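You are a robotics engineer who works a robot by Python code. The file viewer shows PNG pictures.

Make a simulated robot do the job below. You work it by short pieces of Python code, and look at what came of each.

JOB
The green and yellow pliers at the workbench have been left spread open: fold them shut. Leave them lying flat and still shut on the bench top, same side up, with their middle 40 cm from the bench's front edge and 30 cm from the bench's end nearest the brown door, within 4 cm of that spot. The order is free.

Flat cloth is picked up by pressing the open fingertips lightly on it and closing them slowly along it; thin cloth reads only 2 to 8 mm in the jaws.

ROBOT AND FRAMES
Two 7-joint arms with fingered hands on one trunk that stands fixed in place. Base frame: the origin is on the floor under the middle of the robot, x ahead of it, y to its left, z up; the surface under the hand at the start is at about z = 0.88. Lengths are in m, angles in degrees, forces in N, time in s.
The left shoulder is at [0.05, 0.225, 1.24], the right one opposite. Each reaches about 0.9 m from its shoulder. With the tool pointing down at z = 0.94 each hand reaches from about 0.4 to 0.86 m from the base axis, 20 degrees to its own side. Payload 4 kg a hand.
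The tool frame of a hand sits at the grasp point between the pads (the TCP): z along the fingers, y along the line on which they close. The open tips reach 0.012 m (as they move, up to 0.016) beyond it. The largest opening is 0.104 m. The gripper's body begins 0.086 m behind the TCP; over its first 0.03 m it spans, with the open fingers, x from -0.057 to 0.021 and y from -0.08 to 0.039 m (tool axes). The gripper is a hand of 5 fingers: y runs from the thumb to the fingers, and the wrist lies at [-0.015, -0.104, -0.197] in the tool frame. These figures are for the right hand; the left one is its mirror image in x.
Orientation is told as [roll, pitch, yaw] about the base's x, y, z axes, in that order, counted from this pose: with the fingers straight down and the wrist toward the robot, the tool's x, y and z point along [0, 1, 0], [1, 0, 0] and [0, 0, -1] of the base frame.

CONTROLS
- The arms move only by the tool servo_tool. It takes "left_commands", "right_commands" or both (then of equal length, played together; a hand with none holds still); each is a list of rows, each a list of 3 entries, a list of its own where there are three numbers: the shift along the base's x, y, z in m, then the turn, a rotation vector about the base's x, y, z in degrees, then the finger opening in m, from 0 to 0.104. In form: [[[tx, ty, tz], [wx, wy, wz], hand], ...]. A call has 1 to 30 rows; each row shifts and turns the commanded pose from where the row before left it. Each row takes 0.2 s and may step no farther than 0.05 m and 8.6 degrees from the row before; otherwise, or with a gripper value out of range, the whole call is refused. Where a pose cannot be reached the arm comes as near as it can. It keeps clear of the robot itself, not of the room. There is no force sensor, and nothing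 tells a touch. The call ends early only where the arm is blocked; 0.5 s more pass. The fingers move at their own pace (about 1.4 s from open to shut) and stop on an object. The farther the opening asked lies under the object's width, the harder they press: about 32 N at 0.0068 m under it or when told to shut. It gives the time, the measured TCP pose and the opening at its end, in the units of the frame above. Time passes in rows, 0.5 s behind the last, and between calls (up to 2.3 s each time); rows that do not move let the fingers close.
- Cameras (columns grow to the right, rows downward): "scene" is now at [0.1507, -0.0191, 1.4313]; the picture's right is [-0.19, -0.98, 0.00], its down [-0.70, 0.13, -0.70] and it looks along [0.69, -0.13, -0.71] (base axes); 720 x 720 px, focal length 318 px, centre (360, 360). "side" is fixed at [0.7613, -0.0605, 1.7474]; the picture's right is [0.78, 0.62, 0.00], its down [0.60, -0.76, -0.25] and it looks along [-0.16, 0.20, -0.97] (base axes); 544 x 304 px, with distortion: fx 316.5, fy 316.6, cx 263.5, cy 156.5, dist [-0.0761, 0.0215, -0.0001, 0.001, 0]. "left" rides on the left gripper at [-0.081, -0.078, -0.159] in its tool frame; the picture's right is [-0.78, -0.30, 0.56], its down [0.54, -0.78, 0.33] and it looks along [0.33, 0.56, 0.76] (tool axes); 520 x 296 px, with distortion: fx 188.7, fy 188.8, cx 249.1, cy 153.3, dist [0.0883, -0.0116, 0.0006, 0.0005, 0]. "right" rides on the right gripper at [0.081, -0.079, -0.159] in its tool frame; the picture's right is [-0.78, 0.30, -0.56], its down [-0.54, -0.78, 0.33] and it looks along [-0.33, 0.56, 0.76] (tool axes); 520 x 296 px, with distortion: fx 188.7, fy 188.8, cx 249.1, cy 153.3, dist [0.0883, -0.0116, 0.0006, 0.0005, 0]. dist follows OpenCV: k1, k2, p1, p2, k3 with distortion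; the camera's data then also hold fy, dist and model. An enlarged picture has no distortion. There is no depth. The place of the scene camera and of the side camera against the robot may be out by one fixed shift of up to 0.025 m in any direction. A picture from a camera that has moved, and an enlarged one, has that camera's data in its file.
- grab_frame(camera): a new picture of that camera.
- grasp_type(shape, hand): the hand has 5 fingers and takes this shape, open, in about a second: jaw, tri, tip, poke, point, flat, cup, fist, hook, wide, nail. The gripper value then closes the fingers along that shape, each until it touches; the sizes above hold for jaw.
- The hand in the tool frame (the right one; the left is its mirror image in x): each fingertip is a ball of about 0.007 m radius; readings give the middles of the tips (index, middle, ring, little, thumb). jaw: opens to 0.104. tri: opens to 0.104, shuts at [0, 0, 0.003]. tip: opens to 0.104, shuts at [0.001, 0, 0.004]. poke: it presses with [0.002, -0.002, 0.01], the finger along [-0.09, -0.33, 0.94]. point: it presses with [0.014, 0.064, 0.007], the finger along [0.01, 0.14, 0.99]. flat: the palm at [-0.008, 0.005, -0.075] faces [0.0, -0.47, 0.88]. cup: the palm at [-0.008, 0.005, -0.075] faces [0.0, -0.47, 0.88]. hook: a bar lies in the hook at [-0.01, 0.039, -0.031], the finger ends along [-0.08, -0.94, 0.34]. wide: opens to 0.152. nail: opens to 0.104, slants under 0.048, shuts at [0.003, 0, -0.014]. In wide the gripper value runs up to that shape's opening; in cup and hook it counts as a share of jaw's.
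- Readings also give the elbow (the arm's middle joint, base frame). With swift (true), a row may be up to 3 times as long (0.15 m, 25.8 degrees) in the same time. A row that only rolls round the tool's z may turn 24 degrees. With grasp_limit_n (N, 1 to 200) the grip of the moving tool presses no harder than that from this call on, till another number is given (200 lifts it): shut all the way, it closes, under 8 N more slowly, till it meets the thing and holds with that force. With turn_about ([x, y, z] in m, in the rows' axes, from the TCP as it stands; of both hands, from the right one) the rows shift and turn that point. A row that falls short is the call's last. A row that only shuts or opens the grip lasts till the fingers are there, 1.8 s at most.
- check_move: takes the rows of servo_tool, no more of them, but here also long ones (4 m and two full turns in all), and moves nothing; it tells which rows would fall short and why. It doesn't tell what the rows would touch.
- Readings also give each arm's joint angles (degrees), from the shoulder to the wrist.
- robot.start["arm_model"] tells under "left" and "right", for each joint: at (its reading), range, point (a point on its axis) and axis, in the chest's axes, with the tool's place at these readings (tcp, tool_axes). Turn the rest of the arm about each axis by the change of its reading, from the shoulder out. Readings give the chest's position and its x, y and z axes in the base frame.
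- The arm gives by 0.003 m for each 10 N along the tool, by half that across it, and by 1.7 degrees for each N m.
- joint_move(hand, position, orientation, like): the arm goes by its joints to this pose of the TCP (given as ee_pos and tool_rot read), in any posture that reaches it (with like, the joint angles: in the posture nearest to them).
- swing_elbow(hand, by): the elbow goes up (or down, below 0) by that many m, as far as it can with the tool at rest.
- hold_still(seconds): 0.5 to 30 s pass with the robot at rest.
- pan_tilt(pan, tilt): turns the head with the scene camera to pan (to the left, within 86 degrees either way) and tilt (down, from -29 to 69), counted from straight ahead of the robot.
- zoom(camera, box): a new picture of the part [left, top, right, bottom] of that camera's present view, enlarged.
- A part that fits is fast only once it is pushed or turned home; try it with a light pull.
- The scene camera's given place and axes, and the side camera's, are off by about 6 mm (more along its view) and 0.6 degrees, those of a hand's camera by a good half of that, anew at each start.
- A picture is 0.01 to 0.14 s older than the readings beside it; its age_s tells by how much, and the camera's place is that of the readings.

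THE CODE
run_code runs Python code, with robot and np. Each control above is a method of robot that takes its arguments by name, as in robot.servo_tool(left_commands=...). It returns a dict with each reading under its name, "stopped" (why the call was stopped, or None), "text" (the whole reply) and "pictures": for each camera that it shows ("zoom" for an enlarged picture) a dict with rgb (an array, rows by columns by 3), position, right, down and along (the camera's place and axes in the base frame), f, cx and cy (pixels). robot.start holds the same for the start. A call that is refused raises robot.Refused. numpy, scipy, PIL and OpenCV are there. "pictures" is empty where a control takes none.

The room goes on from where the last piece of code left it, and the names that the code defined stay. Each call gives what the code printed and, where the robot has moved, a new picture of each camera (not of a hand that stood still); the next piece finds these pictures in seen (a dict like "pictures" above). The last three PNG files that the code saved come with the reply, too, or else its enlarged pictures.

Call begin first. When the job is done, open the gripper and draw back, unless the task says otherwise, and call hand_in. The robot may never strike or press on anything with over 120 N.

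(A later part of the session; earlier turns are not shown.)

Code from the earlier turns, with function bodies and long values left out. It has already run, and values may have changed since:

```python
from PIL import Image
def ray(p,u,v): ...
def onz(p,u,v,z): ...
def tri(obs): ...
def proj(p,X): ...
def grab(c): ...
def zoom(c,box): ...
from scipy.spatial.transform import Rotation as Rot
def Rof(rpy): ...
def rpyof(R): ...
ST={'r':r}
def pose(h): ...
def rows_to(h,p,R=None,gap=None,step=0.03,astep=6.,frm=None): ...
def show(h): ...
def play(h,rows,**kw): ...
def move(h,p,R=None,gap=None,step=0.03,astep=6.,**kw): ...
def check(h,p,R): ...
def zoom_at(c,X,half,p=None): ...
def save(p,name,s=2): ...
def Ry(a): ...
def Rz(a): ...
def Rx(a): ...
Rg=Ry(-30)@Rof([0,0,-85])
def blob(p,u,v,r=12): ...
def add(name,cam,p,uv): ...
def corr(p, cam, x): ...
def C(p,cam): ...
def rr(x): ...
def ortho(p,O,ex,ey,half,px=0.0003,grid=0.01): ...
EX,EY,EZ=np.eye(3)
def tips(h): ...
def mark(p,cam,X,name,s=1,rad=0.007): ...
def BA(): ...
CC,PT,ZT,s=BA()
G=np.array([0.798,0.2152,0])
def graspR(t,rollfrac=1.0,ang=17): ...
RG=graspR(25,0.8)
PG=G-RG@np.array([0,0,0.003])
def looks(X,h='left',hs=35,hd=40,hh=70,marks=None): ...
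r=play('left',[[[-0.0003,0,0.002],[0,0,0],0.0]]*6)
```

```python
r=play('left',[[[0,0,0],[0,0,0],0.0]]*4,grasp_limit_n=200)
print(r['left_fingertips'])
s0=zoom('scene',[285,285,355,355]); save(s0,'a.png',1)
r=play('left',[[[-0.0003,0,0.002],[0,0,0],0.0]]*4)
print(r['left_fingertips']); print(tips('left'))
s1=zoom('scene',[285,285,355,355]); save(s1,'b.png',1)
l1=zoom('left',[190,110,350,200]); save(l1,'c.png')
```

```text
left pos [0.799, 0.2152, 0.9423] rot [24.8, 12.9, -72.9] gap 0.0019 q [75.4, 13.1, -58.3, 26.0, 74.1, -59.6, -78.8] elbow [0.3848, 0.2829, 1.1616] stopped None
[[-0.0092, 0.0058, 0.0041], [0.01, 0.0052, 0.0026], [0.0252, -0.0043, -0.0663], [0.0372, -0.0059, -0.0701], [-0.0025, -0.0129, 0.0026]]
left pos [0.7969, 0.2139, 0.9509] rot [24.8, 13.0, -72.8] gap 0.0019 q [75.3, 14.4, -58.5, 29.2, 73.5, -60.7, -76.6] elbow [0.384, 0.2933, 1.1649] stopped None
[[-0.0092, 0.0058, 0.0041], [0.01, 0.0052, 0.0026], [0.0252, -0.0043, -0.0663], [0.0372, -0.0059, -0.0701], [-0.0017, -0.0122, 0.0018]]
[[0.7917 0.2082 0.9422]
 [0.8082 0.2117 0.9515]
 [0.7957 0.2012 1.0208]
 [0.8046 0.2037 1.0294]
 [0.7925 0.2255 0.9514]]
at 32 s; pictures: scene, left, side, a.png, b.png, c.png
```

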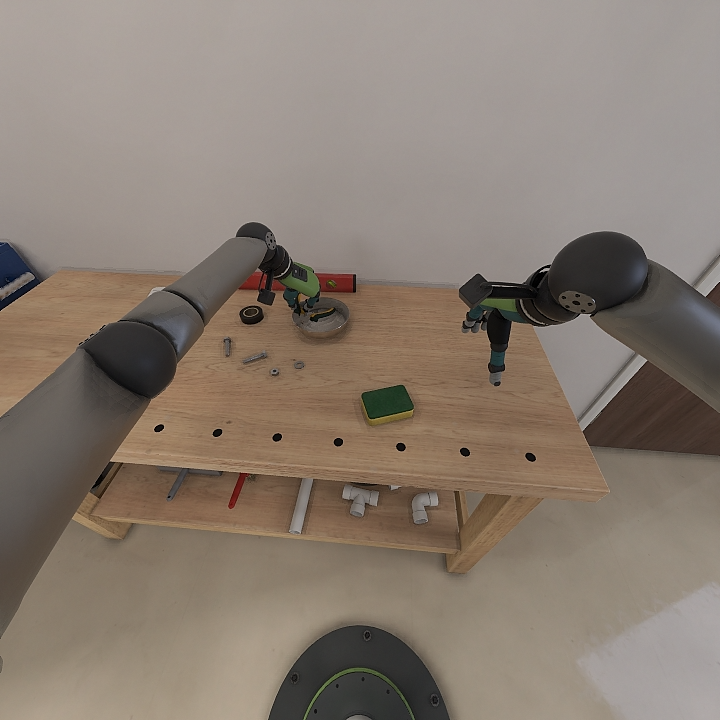

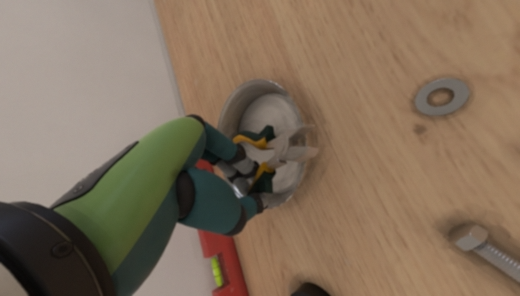

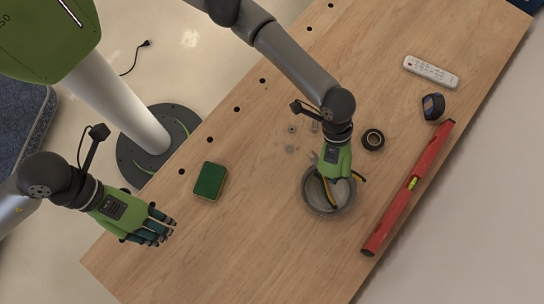

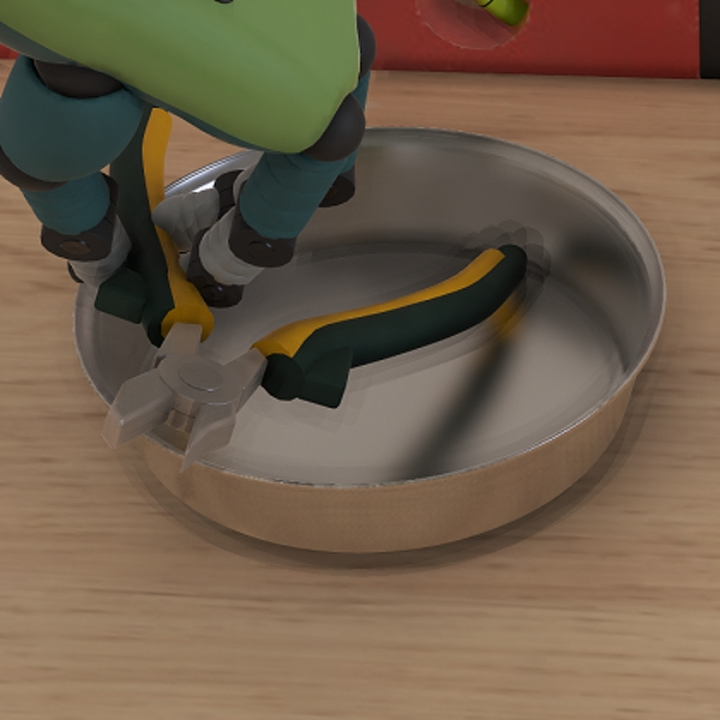

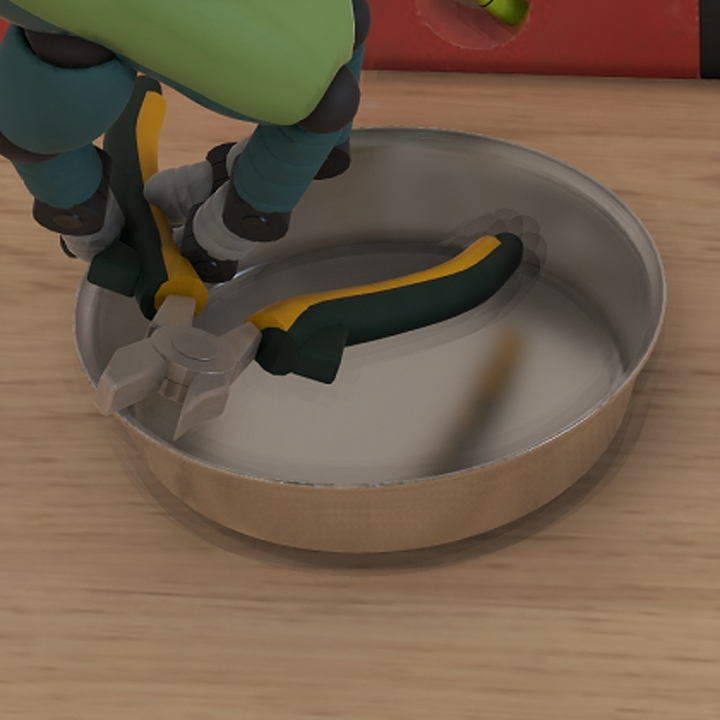

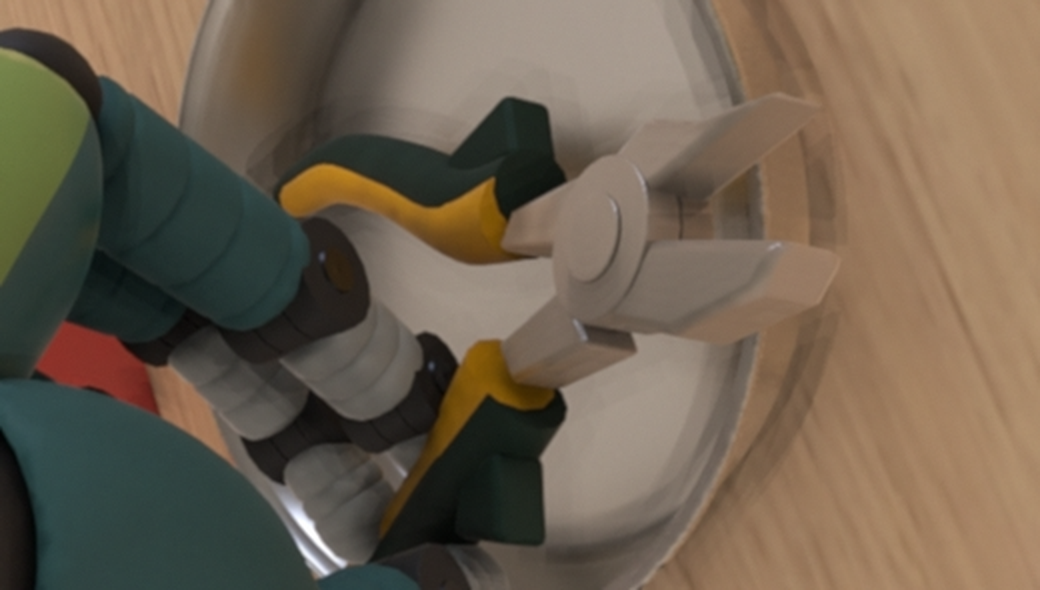

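```python
move('right',[0.52,-0.40,1.08],Rof([0,0,0]),step=0.04)
RA=grab('right')
l2=zoom('left',[190,110,350,200]); save(l2,'c.png')
s2=zoom('scene',[285,285,355,355]); save(s2,'b.png',1)
print(ST['r']['left_fingertips'])
```

```text
right pos [0.521, -0.4003, 1.0798] rot [0.2, 0.1, 0.2] gap 0.1035 q [53.3, 77.5, -42.0, 111.9, 68.8, -71.7, 31.4] elbow [0.13, -0.5636, 1.198] stopped None
[[-0.0092, 0.0058, 0.0041], [0.0103, 0.0076, 0.0038], [0.0252, -0.0043, -0.0663], [0.0372, -0.0059, -0.0701], [-0.0002, -0.0116, 0.0022]]
at 34 s; pictures: scene, right, side, c.png, b.png
```

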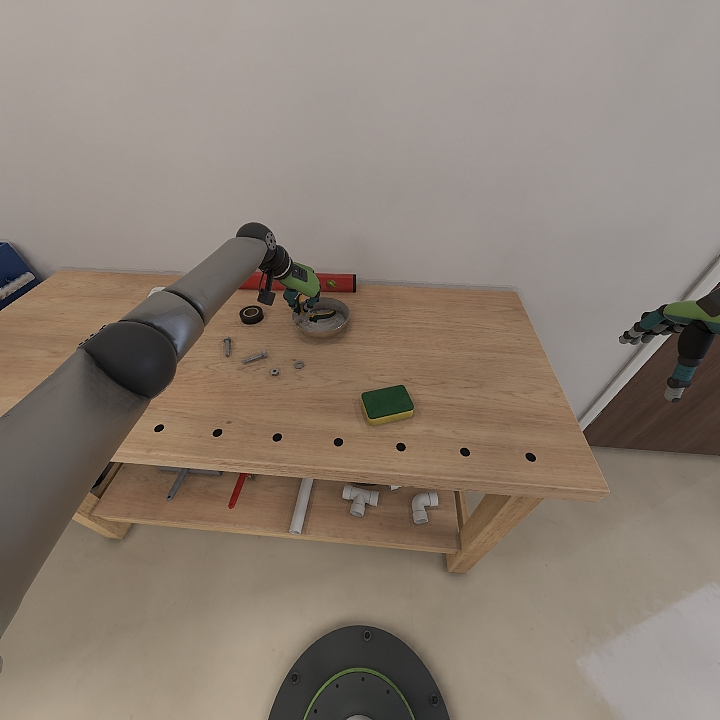

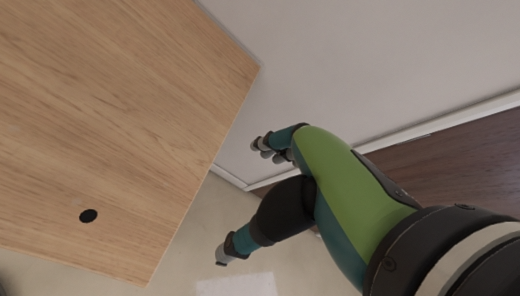

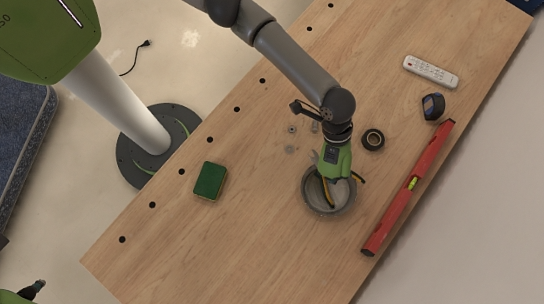

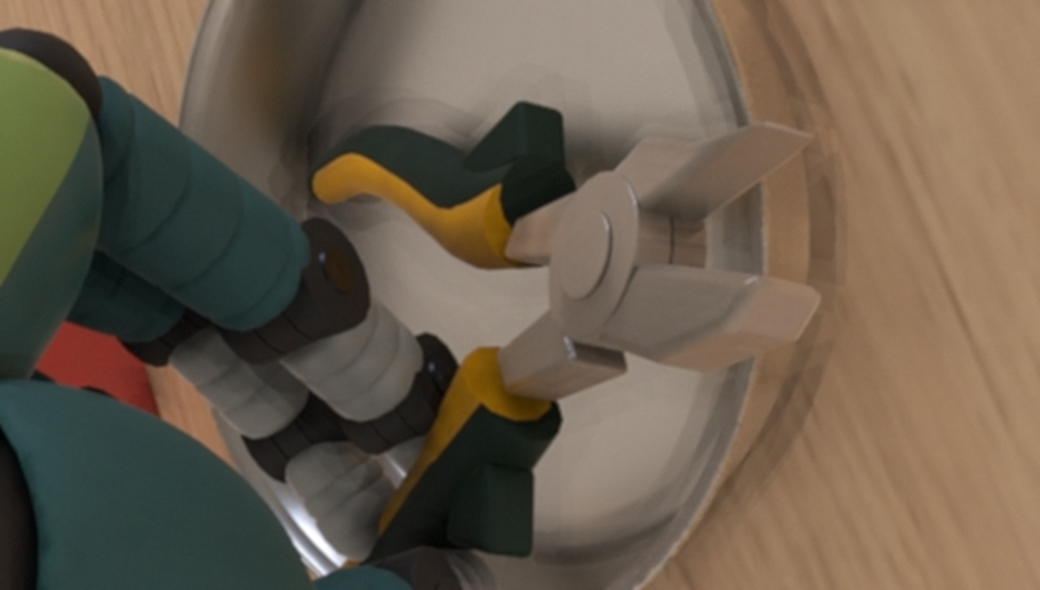

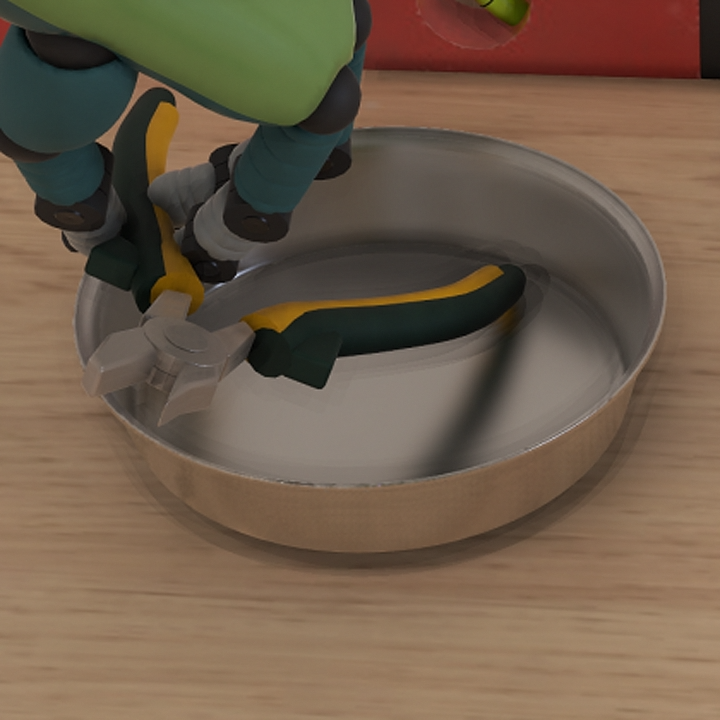

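```python
r=play('left',[[[0.0001,0,-0.0026],[0,0,0],0.0]]*8)
print(tips('left'))
s1=zoom('scene',[285,285,355,355]); save(s1,'a.png',1)
r=play('left',[[[0,0,0],[0,0,0],g] for g in (0.008,0.012,0.016,0.020,0.025,0.03,0.034)])
print(tips('left'))
s2=zoom('scene',[285,285,355,355]); save(s2,'b.png',1)
l2=zoom('left',[190,110,350,200]); save(l2,'c.png')
```

```text
left pos [0.7965, 0.2141, 0.9306] rot [24.8, 12.7, -72.8] gap 0.0017 q [74.4, 12.7, -57.6, 25.3, 73.8, -58.7, -79.7] elbow [0.3846, 0.2867, 1.1581] stopped None
[[0.791  0.2089 0.9221]
 [0.8085 0.2116 0.9306]
 [0.7951 0.2018 1.0006]
 [0.8041 0.2042 1.0092]
 [0.793  0.2269 0.9315]]
left pos [0.7961, 0.2147, 0.9304] rot [24.4, 12.9, -72.9] gap 0.0312 q [74.5, 12.6, -57.6, 24.9, 73.9, -59.0, -79.8] elbow [0.3852, 0.2866, 1.1601] stopped None
[[0.7961 0.1915 0.9179]
 [0.8125 0.1947 0.925 ]
 [0.7976 0.2082 0.9916]
 [0.8048 0.2092 1.0016]
 [0.7913 0.2383 0.9335]]
at 38 s; pictures: scene, left, side, a.png, b.png, c.png
```

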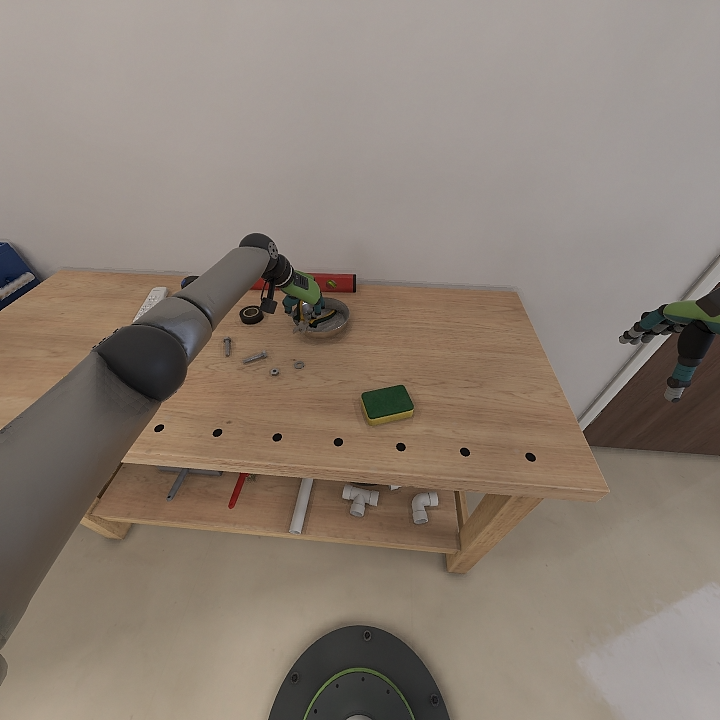

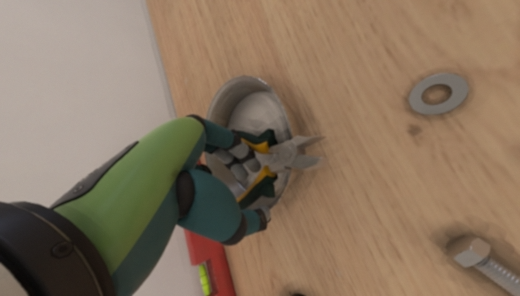

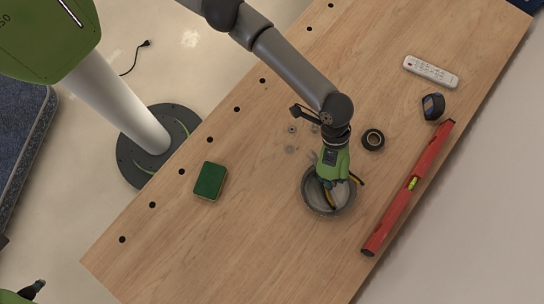

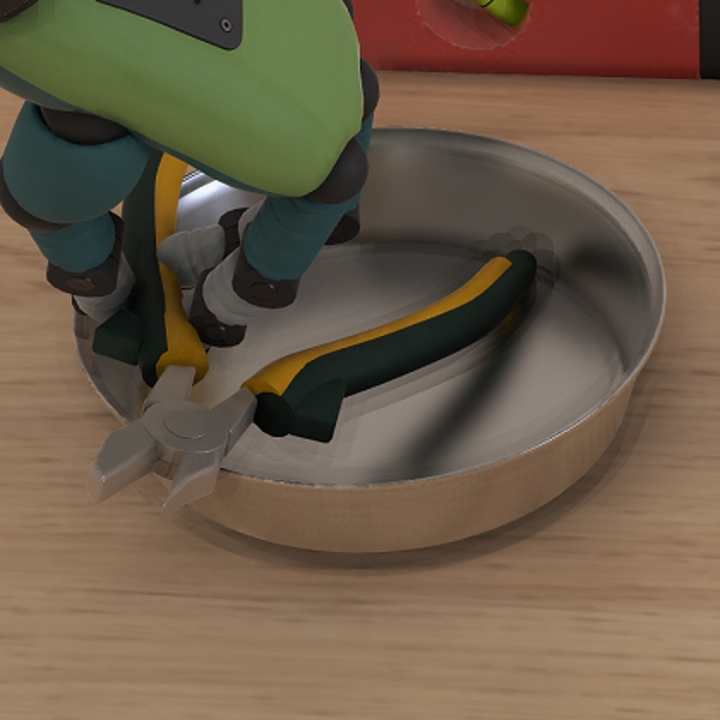

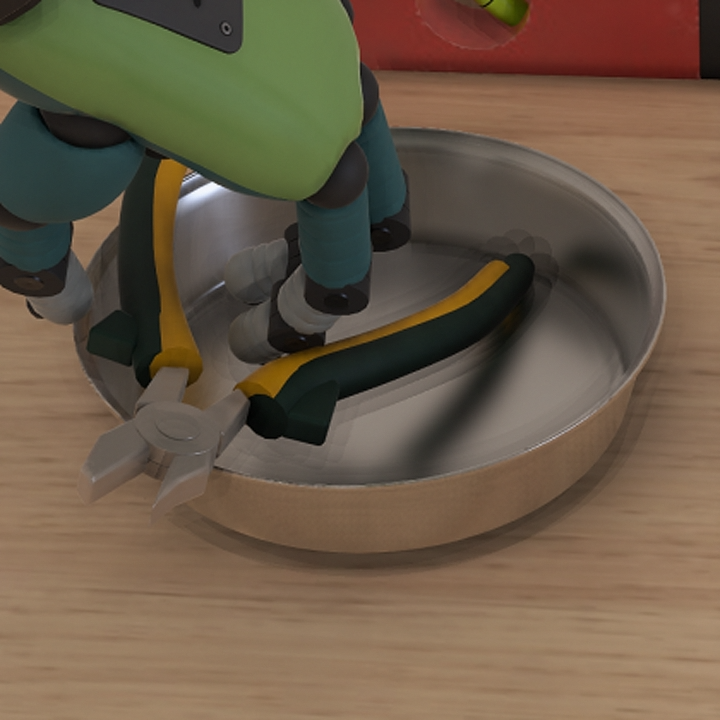

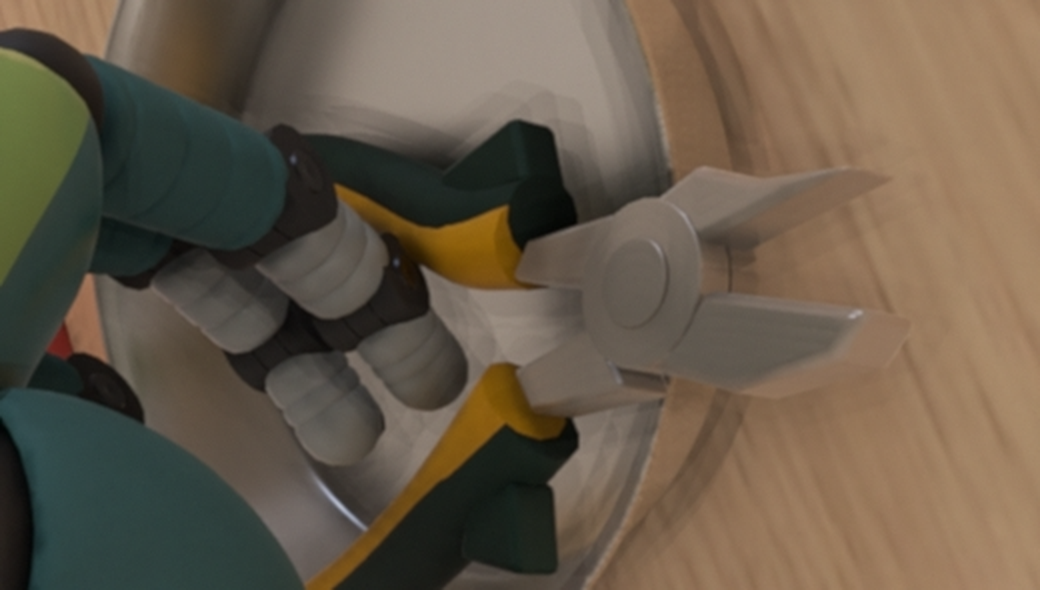

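```python
r=play('left',[[[0,0,0.01],[0,0,0],0.034]]*4)
r=play('left',[[[-0.02,0.005,0.01],[0,0,0],0.034]]*4)
m1=zoom('scene',[280,285,350,355]); save(m1,'a.png',1)
m2=zoom('side',[285,145,375,205]); save(m2,'b.png',2)
m3=zoom_at('left',np.array([0.79,0.195,0.93]),80); save(m3,'c.png')
```

```text
left pos [0.7973, 0.2152, 0.9693] rot [24.4, 12.9, -72.9] gap 0.0313 q [76.7, 14.3, -57.3, 29.1, 72.8, -62.8, -76.4] elbow [0.3867, 0.2961, 1.1695] stopped None
left pos [0.7155, 0.2352, 1.0083] rot [24.6, 12.9, -72.9] gap 0.0313 q [71.5, 34.5, -60.2, 68.6, 72.5, -69.0, -56.1] elbow [0.3345, 0.4088, 1.1562] stopped None
at 41 s; pictures: scene, left, side, a.png, b.png, c.png
```

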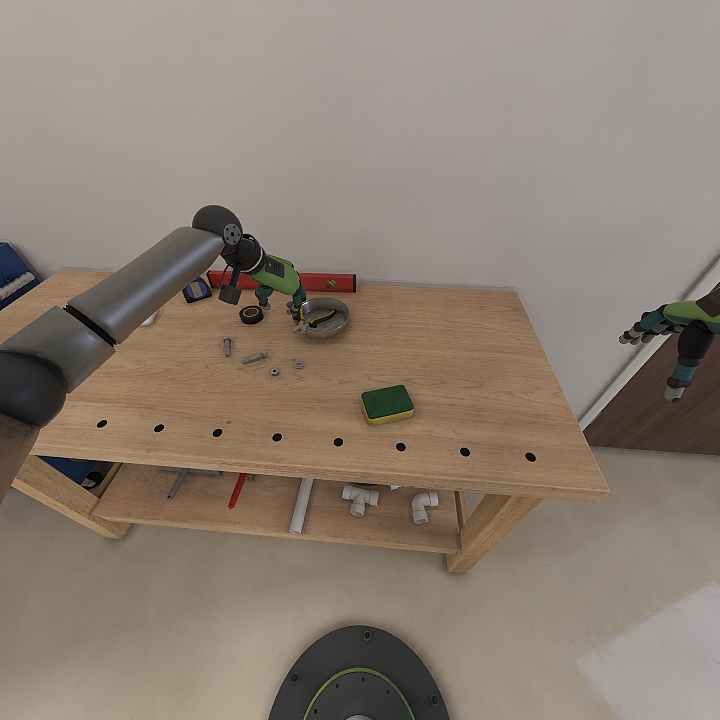

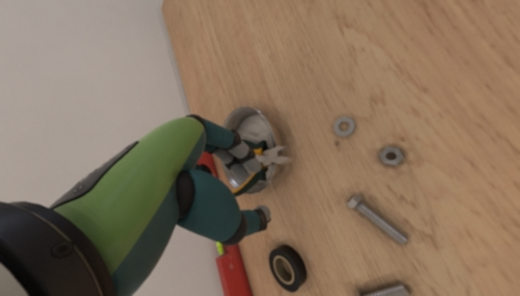

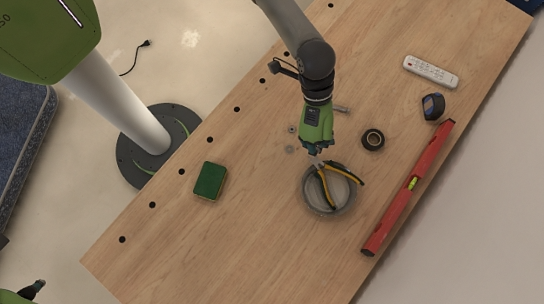

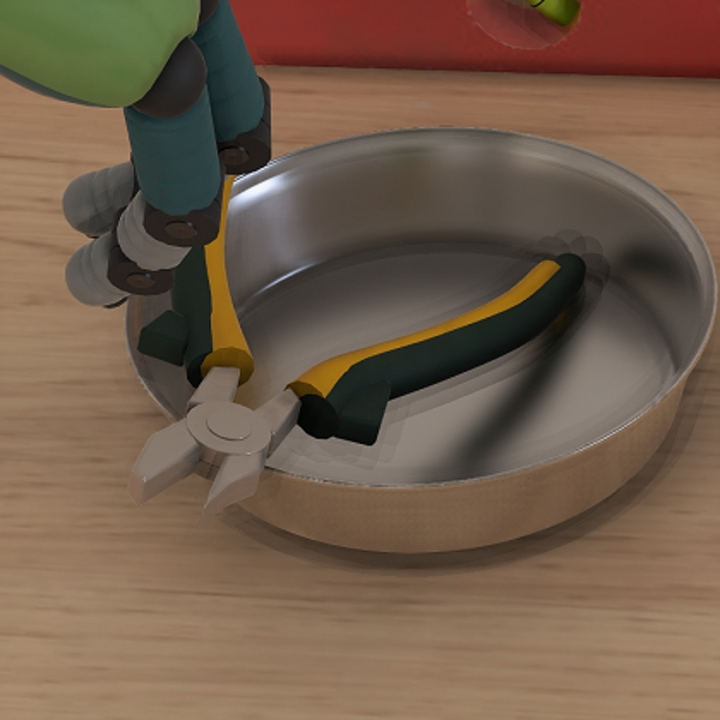

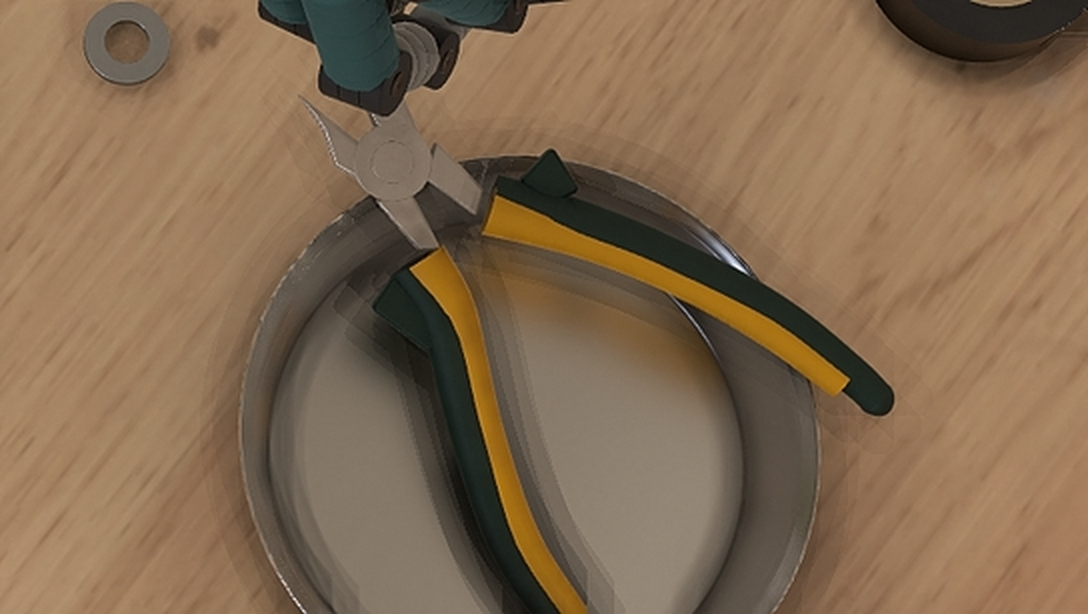

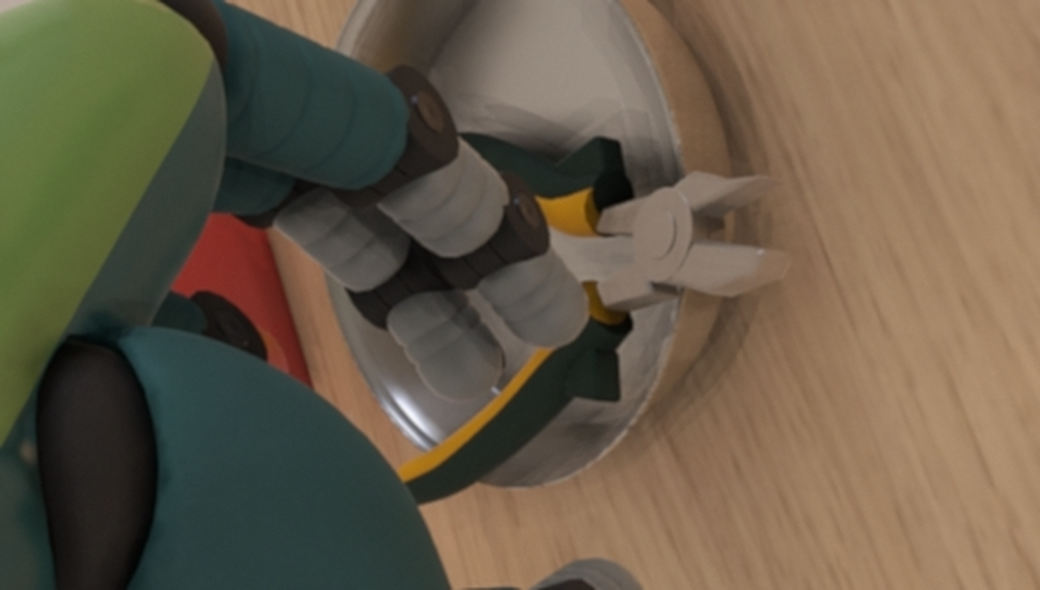

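```python
h=lambda u,v:(u/2-.25,v/2-.25)
piv=tri([(C(m1,'scene'),229,423),(C(m2,'side'),*h(392,162)),(C(m3,'left'),*h(655,232)),(C(l2,'left'),*h(632,282))]);print(piv)
fL=tri([(C(m1,'scene'),221,372),(C(m2,'side'),*h(490,206)),(C(l2,'left'),*h(530,412))]);print(fL)
fR=tri([(C(m1,'scene'),311,409),(C(m2,'side'),*h(419,259)),(C(l2,'left'),*h(540,238))]);print(fR)
for q,z in [((877,398),0.9258),((800,328),0.928),((700,274),0.929),((620,243),0.9295),((560,224),0.929)]: print(onz(C(m2,'side'),*h(*q),z))
print('guard rear',onz(C(m2,'side'),*h(577,190),0.931))
print('width',np.linalg.norm(onz(C(m2,'side'),*h(630,221),0.929)-onz(C(m2,'side'),*h(611,265),0.929)))
```

```text
(array([0.7409, 0.197 , 0.9349]), [0.0011, 0.0004, 0.001, 0.0009])
(array([0.7677, 0.2056, 0.9285]), [0.001, 0.0007, 0.0015])
(array([0.7616, 0.1835, 0.9228]), [0.0009, 0.0005, 0.0009])
[0.8745 0.2265 0.9258]
[0.8485 0.2286 0.928 ]
[0.8202 0.2239 0.929 ]
[0.7993 0.2176 0.9295]
[0.7842 0.2123 0.929 ]
guard rear [0.7824 0.2217 0.931 ]
width 0.012937459812348066
at 41 s; pictures: none, as the robot has not moved
```

```python
Rv=Rz(-15)@Rg
print(check('left',[0.75,0.29,1.0],Rv))
move('left',[0.75,0.29,1.0],Rv,step=0.03)
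m4=zoom_at('left',np.array([0.80,0.205,0.93]),70); print(m4['position'])
m5=zoom('side',[285,150,375,215])
O=np.array([0.81,0.20,0.93])
ims=[ortho(C(p,c),O,EX,EY,0.08,px=0.00025) for p,c in ((m5,'side'),(m4,'left'))]
im=Image.new('RGB',(ims[0].width*2,ims[0].height)); [im.paste(a,(i*a.width,0)) for i,a in enumerate(ims)]; im.save('a.png'); save(m4,'b.png')
```

```text
every row is in reach
left fingertips at the last pose, as now bent (base frame): [[0.741, 0.266, 0.995], [0.757, 0.264, 1.004], [0.747, 0.3, 1.062], [0.754, 0.3, 1.073], [0.758, 0.312, 0.998]]
left pos [0.7514, 0.2899, 1.0022] rot [30.2, -2.8, -100.9] gap 0.0313 q [74.5, 26.8, -46.4, 27.9, 98.6, -80.4, -118.8] elbow [0.3607, 0.3704, 1.1661] stopped None
[0.6196 0.3995 1.0943]
at 43 s; pictures: scene, left, side, a.png, b.png
```

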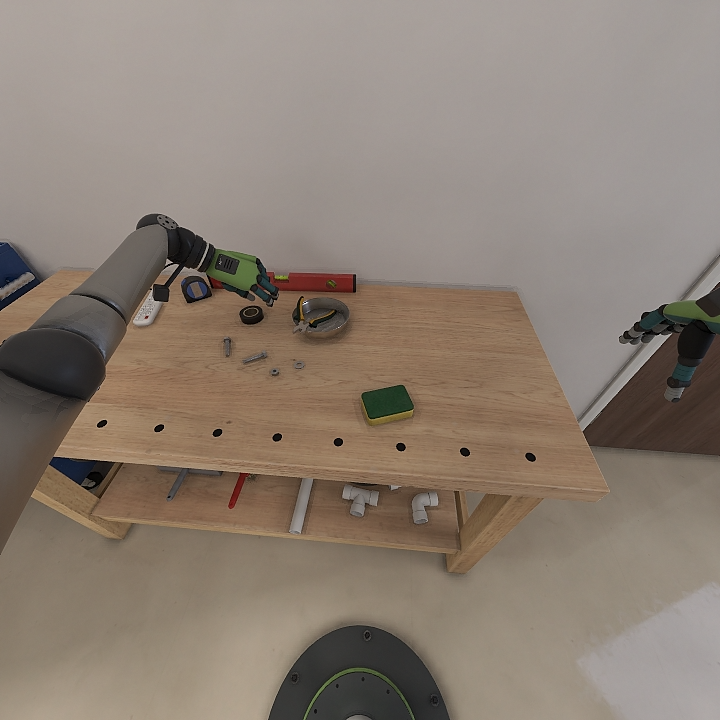

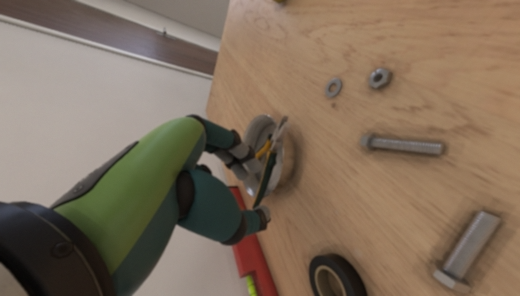

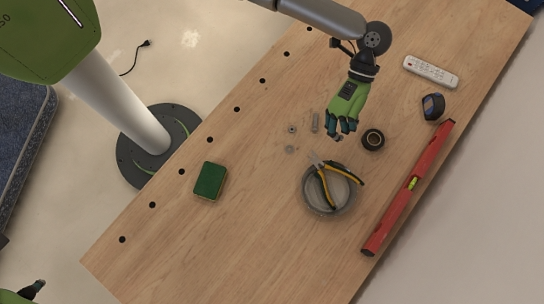

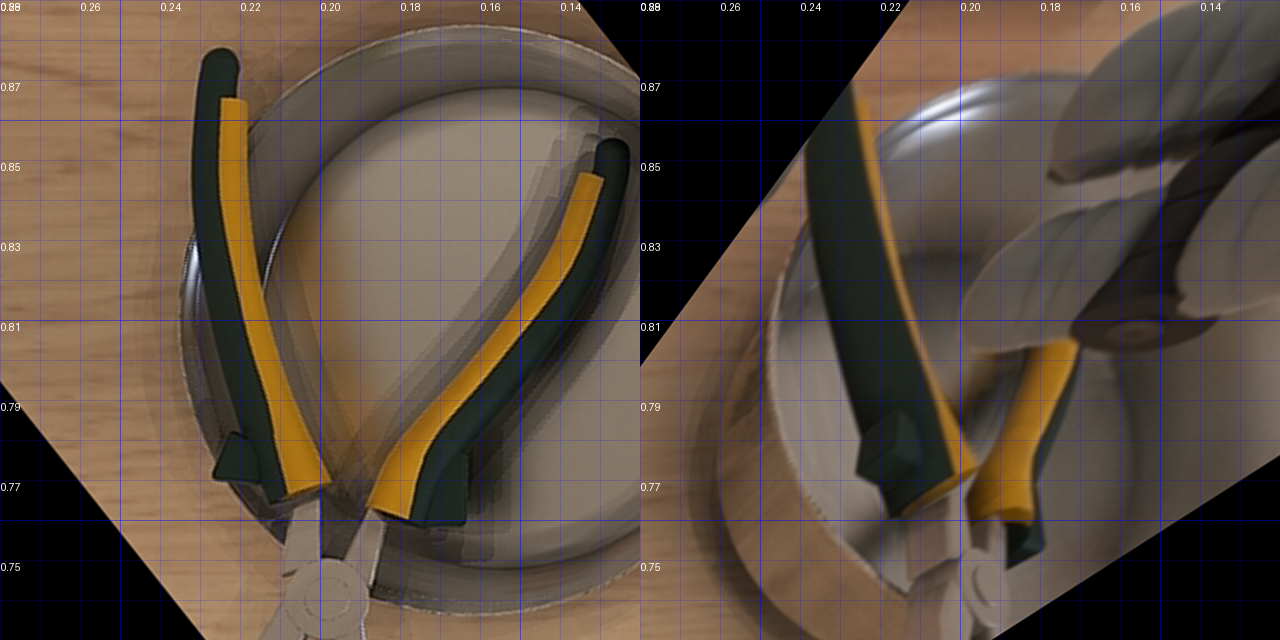

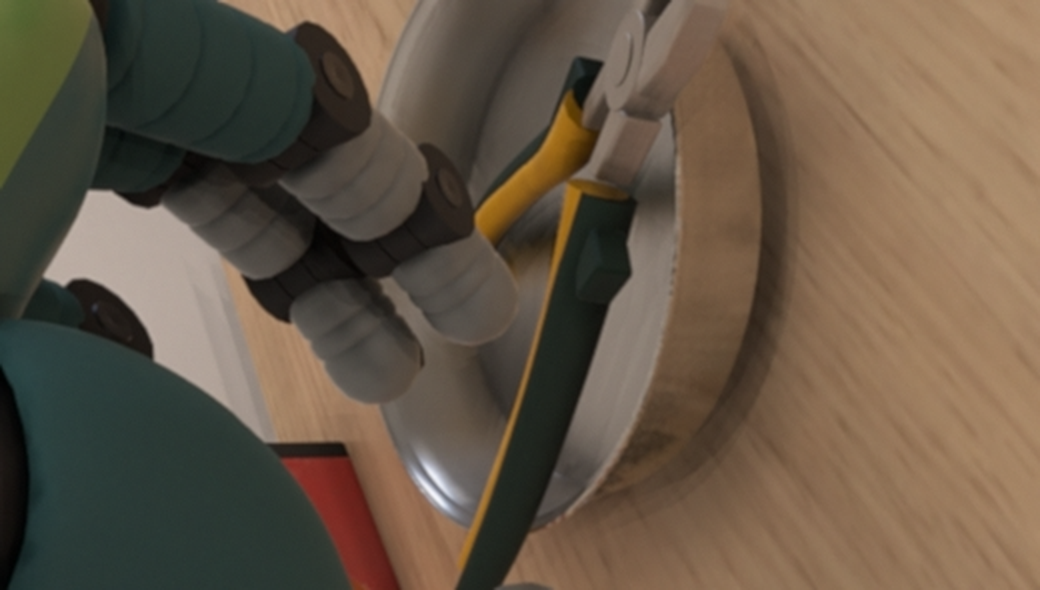

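```python
G=np.array([0.7955,0.2163,0.9300])
for rf,ang,t in ((0.5,24,16),(0.5,24,18),(0.5,26,17),(0.5,24,20)):
    R=graspR(t,rf,ang); P=G-R@np.array([0,0,0.003])
    w=P+R@np.array([0.015,-0.104,-0.197])
    print(rf,ang,t,'wrist',w,np.linalg.norm(w-[0.05,0.225,1.24]).round(3),check('left',P,R).split('\n')[0])
    print(P+np.array([[-0.009,0.011,0.0037],[0.009,0.011,0.0035],[0,-0.012,0.0025],[0,-0.023,0.0025]])@R.T)
```

```text
0.5 24 16 wrist [0.7251 0.2674 1.1385] 0.684 left hand would fall short: row 1 (row 1: the arm is stretched; short by 0.006 m and 2.0 degrees; no clear posture reaches the last pose from here; it does with the tool turned by [12.0, -27.0, -4.0] degrees about the base axes)
[[0.7921 0.2034 0.9252]
 [0.8081 0.2096 0.9305]
 [0.7906 0.227  0.9322]
 [0.7861 0.237  0.9337]]
0.5 24 18 wrist [0.7188 0.2648 1.1369] 0.678 every row is in reach
[[0.7921 0.2034 0.9249]
 [0.808  0.2096 0.9308]
 [0.7905 0.227  0.9322]
 [0.7861 0.237  0.9337]]
0.5 26 17 wrist [0.7194 0.2632 1.1375] 0.678 every row is in reach
[[0.7926 0.2033 0.925 ]
 [0.8082 0.21   0.9307]
 [0.7902 0.2268 0.9322]
 [0.7854 0.2366 0.9337]]
0.5 24 20 wrist [0.7126 0.2623 1.135 ] 0.672 every row is in reach
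[[0.7922 0.2035 0.9246]
 [0.8079 0.2095 0.9311]
 [0.7905 0.227  0.9322]
 [0.7861 0.237  0.9337]]
at 43 s; pictures: scene, side
```

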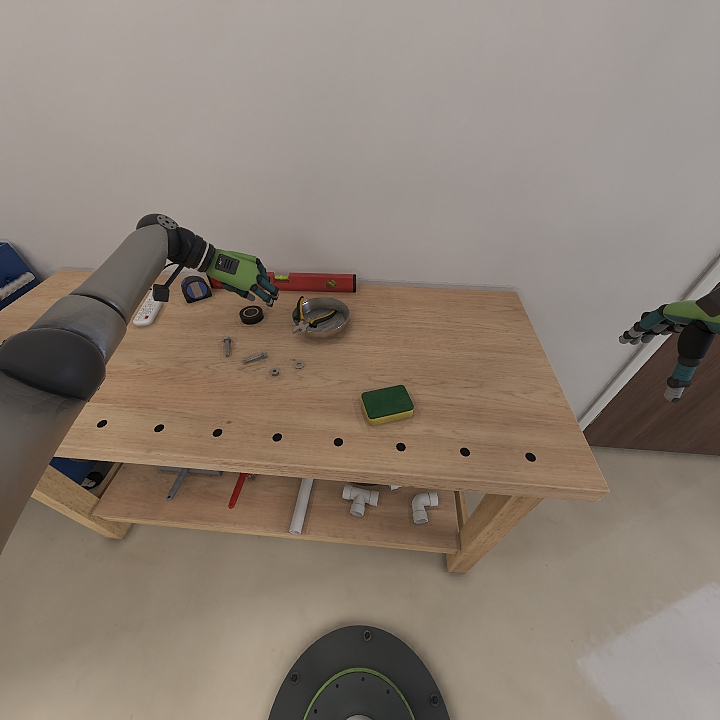

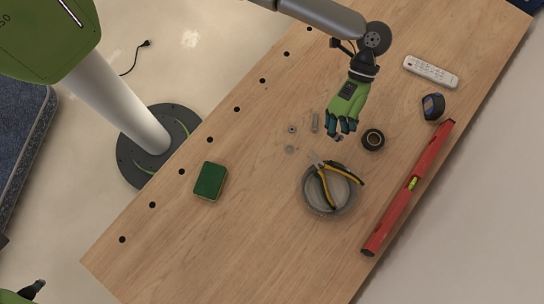

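```python
def settle(h,p,R,n=2,tol=0.0008):
    for i in range(n):
        ST['r']=robot.hold_still(seconds=0.5)
        p0,Rc=pose(h); e=np.linalg.norm(p0-p); a=Rot.from_matrix(R@Rc.T).magnitude()
        if e<tol and a<np.radians(0.7): break
        move(h,p,R)
    ST['r']=robot.hold_still(seconds=0.5); show(h)
RG=graspR(19,0.5,24); PG=G-RG@np.array([0,0,0.003])+[0.0005,0,0.0005]
move('left',PG+[-0.02,0.01,0.07],RG,gap=0.034,step=0.02,astep=5)
move('left',PG+[0,0,0.025],RG,step=0.012); settle('left',PG+[0,0,0.025],RG,1)
move('left',PG,RG,step=0.006); settle('left',PG,RG)
print(PG); print(tips('left'))
s1=zoom('scene',[275,285,345,355]); save(s1,'a.png',1)
l1=zoom('left',[190,130,350,220]); save(l1,'c.png')
```

```text
left pos [0.7754, 0.2262, 1.0038] rot [19.5, 8.4, -65.8] gap 0.0313 q [77.6, 22.2, -61.4, 41.7, 77.7, -65.4, -60.7] elbow [0.3779, 0.344, 1.179] stopped None
left pos [0.7951, 0.2146, 0.9565] rot [20.0, 8.1, -65.9] gap 0.0313 q [76.9, 14.1, -59.8, 25.8, 78.4, -60.2, -70.4] elbow [0.3864, 0.2926, 1.1721] stopped None
left pos [0.7962, 0.2161, 0.9587] rot [20.0, 8.1, -65.9] gap 0.0313 q [77.1, 14.0, -59.8, 25.5, 78.4, -60.3, -70.6] elbow [0.3854, 0.2909, 1.1725] stopped None
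left pos [0.7964, 0.2158, 0.959] rot [20.0, 8.1, -65.9] gap 0.0313 q [77.1, 13.9, -59.7, 25.3, 78.4, -60.3, -70.7] elbow [0.3854, 0.2909, 1.1725] stopped None
left pos [0.7953, 0.2155, 0.9333] rot [19.4, 8.3, -66.4] gap 0.0313 q [76.0, 11.9, -58.6, 20.7, 78.9, -58.8, -74.6] elbow [0.3881, 0.2781, 1.1631] stopped None
left pos [0.7954, 0.2155, 0.9337] rot [19.5, 8.2, -66.4] gap 0.0313 q [76.0, 12.0, -58.7, 20.8, 78.9, -58.8, -74.5] elbow [0.3881, 0.2781, 1.1631] stopped None
[0.7952 0.2155 0.9333]
[[0.7979 0.1913 0.9236]
 [0.814  0.1973 0.9294]
 [0.8004 0.216  0.9951]
 [0.8078 0.219  1.0045]
 [0.7877 0.2386 0.9346]]
at 50 s; pictures: scene, left, side, a.png, c.png
```

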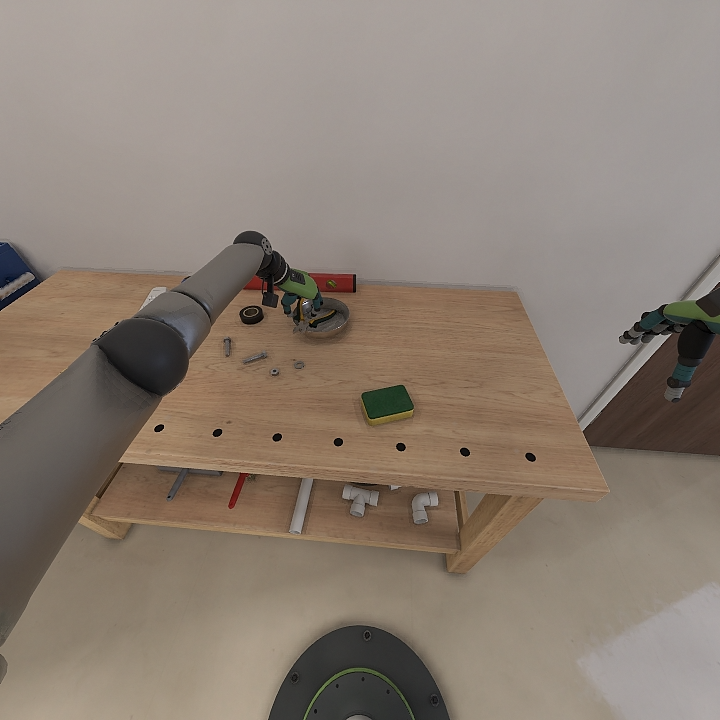

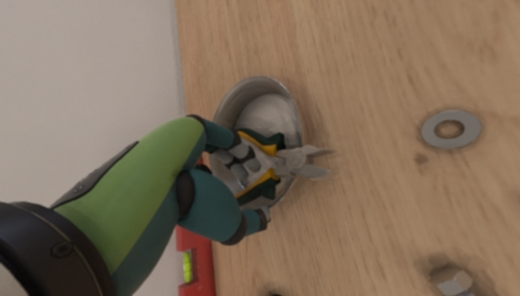

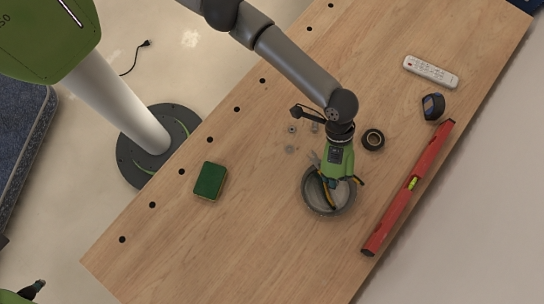

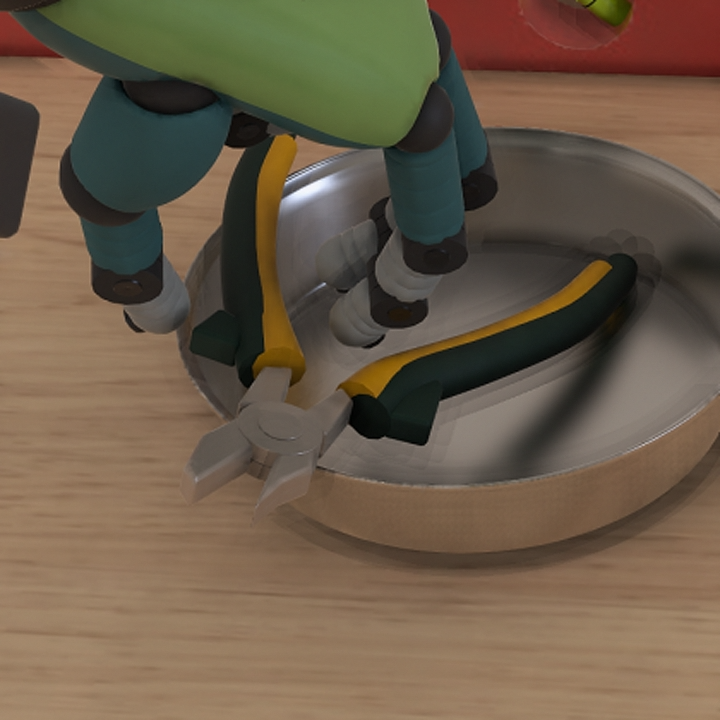

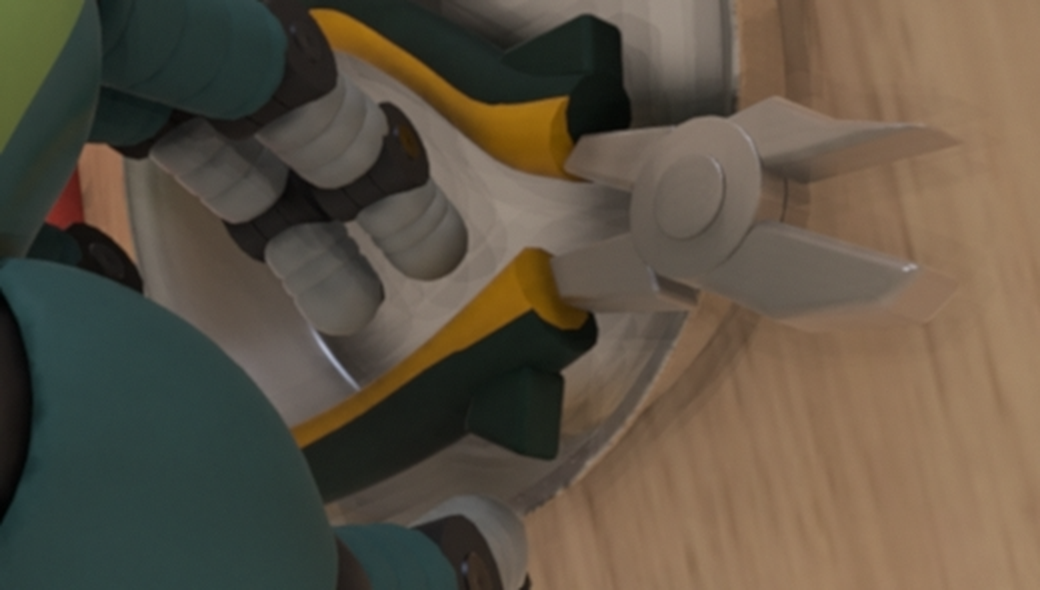

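```python
r=play('left',[[[0,0,0],[0,0,0],g] for g in (0.026,0.020,0.015,0.0,0.0,0.0)],grasp_limit_n=200)
print(r['left_fingertips']); print(tips('left'))
la=zoom('left',[190,110,350,200]); print(r['t'])
r=play('left',[[[-0.0003,0,0.004],[0,0,0],0.0]]*6)
print(r['left_fingertips'],r['t'])
lb=zoom('left',[190,110,350,200]); sb_=zoom('scene',[275,280,345,350])
r=robot.hold_still(seconds=2); ST['r']=r; print(r['left_fingertips'],r['left_finger_gap'],r['t'])
lc=zoom('left',[190,110,350,200]); sc_=zoom('scene',[275,280,345,350])
def hcat(ps,name,s=1):
    ims=[Image.fromarray(p['rgb']) for p in ps]; im=Image.new('RGB',(sum(i.width for i in ims),max(i.height for i in ims))); x=0
    for i in ims: im.paste(i,(x,0)); x+=i.width
    im.resize((int(im.width*s),int(im.height*s)),Image.LANCZOS).save(name)
hcat([la,lb,lc],'a.png'); hcat([sb_,sc_],'b.png')
```

```text
left pos [0.7952, 0.2154, 0.9338] rot [19.5, 8.2, -66.5] gap 0.0119 q [75.9, 12.0, -58.7, 21.0, 78.9, -58.8, -74.5] elbow [0.3881, 0.2781, 1.1631] stopped None
[[-0.0084, 0.0118, 0.0031], [0.0087, 0.013, 0.0023], [0.025, -0.006, -0.0645], [0.0374, -0.0062, -0.0693], [0.0008, -0.0083, 0.0009]]
[[0.7932 0.2027 0.9264]
 [0.8086 0.2071 0.9327]
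 [0.7986 0.2126 1.0031]
 [0.8083 0.2157 1.0117]
 [0.7929 0.2234 0.9344]]
52.3
left pos [0.7927, 0.2155, 0.957] rot [19.5, 8.2, -66.5] gap 0.0104 q [76.6, 14.5, -58.9, 26.7, 77.6, -61.1, -70.3] elbow [0.3826, 0.2964, 1.1699] stopped None
[[-0.0113, 0.012, 0.0032], [0.0089, 0.0122, 0.003], [0.0252, -0.0035, -0.0662], [0.0364, -0.0058, -0.0697], [-0.0019, -0.0072, 0.0007]] 54.0
[[-0.0092, 0.013, 0.004], [0.0087, 0.0108, 0.0016], [0.0252, -0.0035, -0.0662], [0.0364, -0.0058, -0.0697], [-0.0019, -0.0072, 0.0007]] 0.0103 56.0
at 56 s; pictures: scene, left, side, a.png, b.png
```

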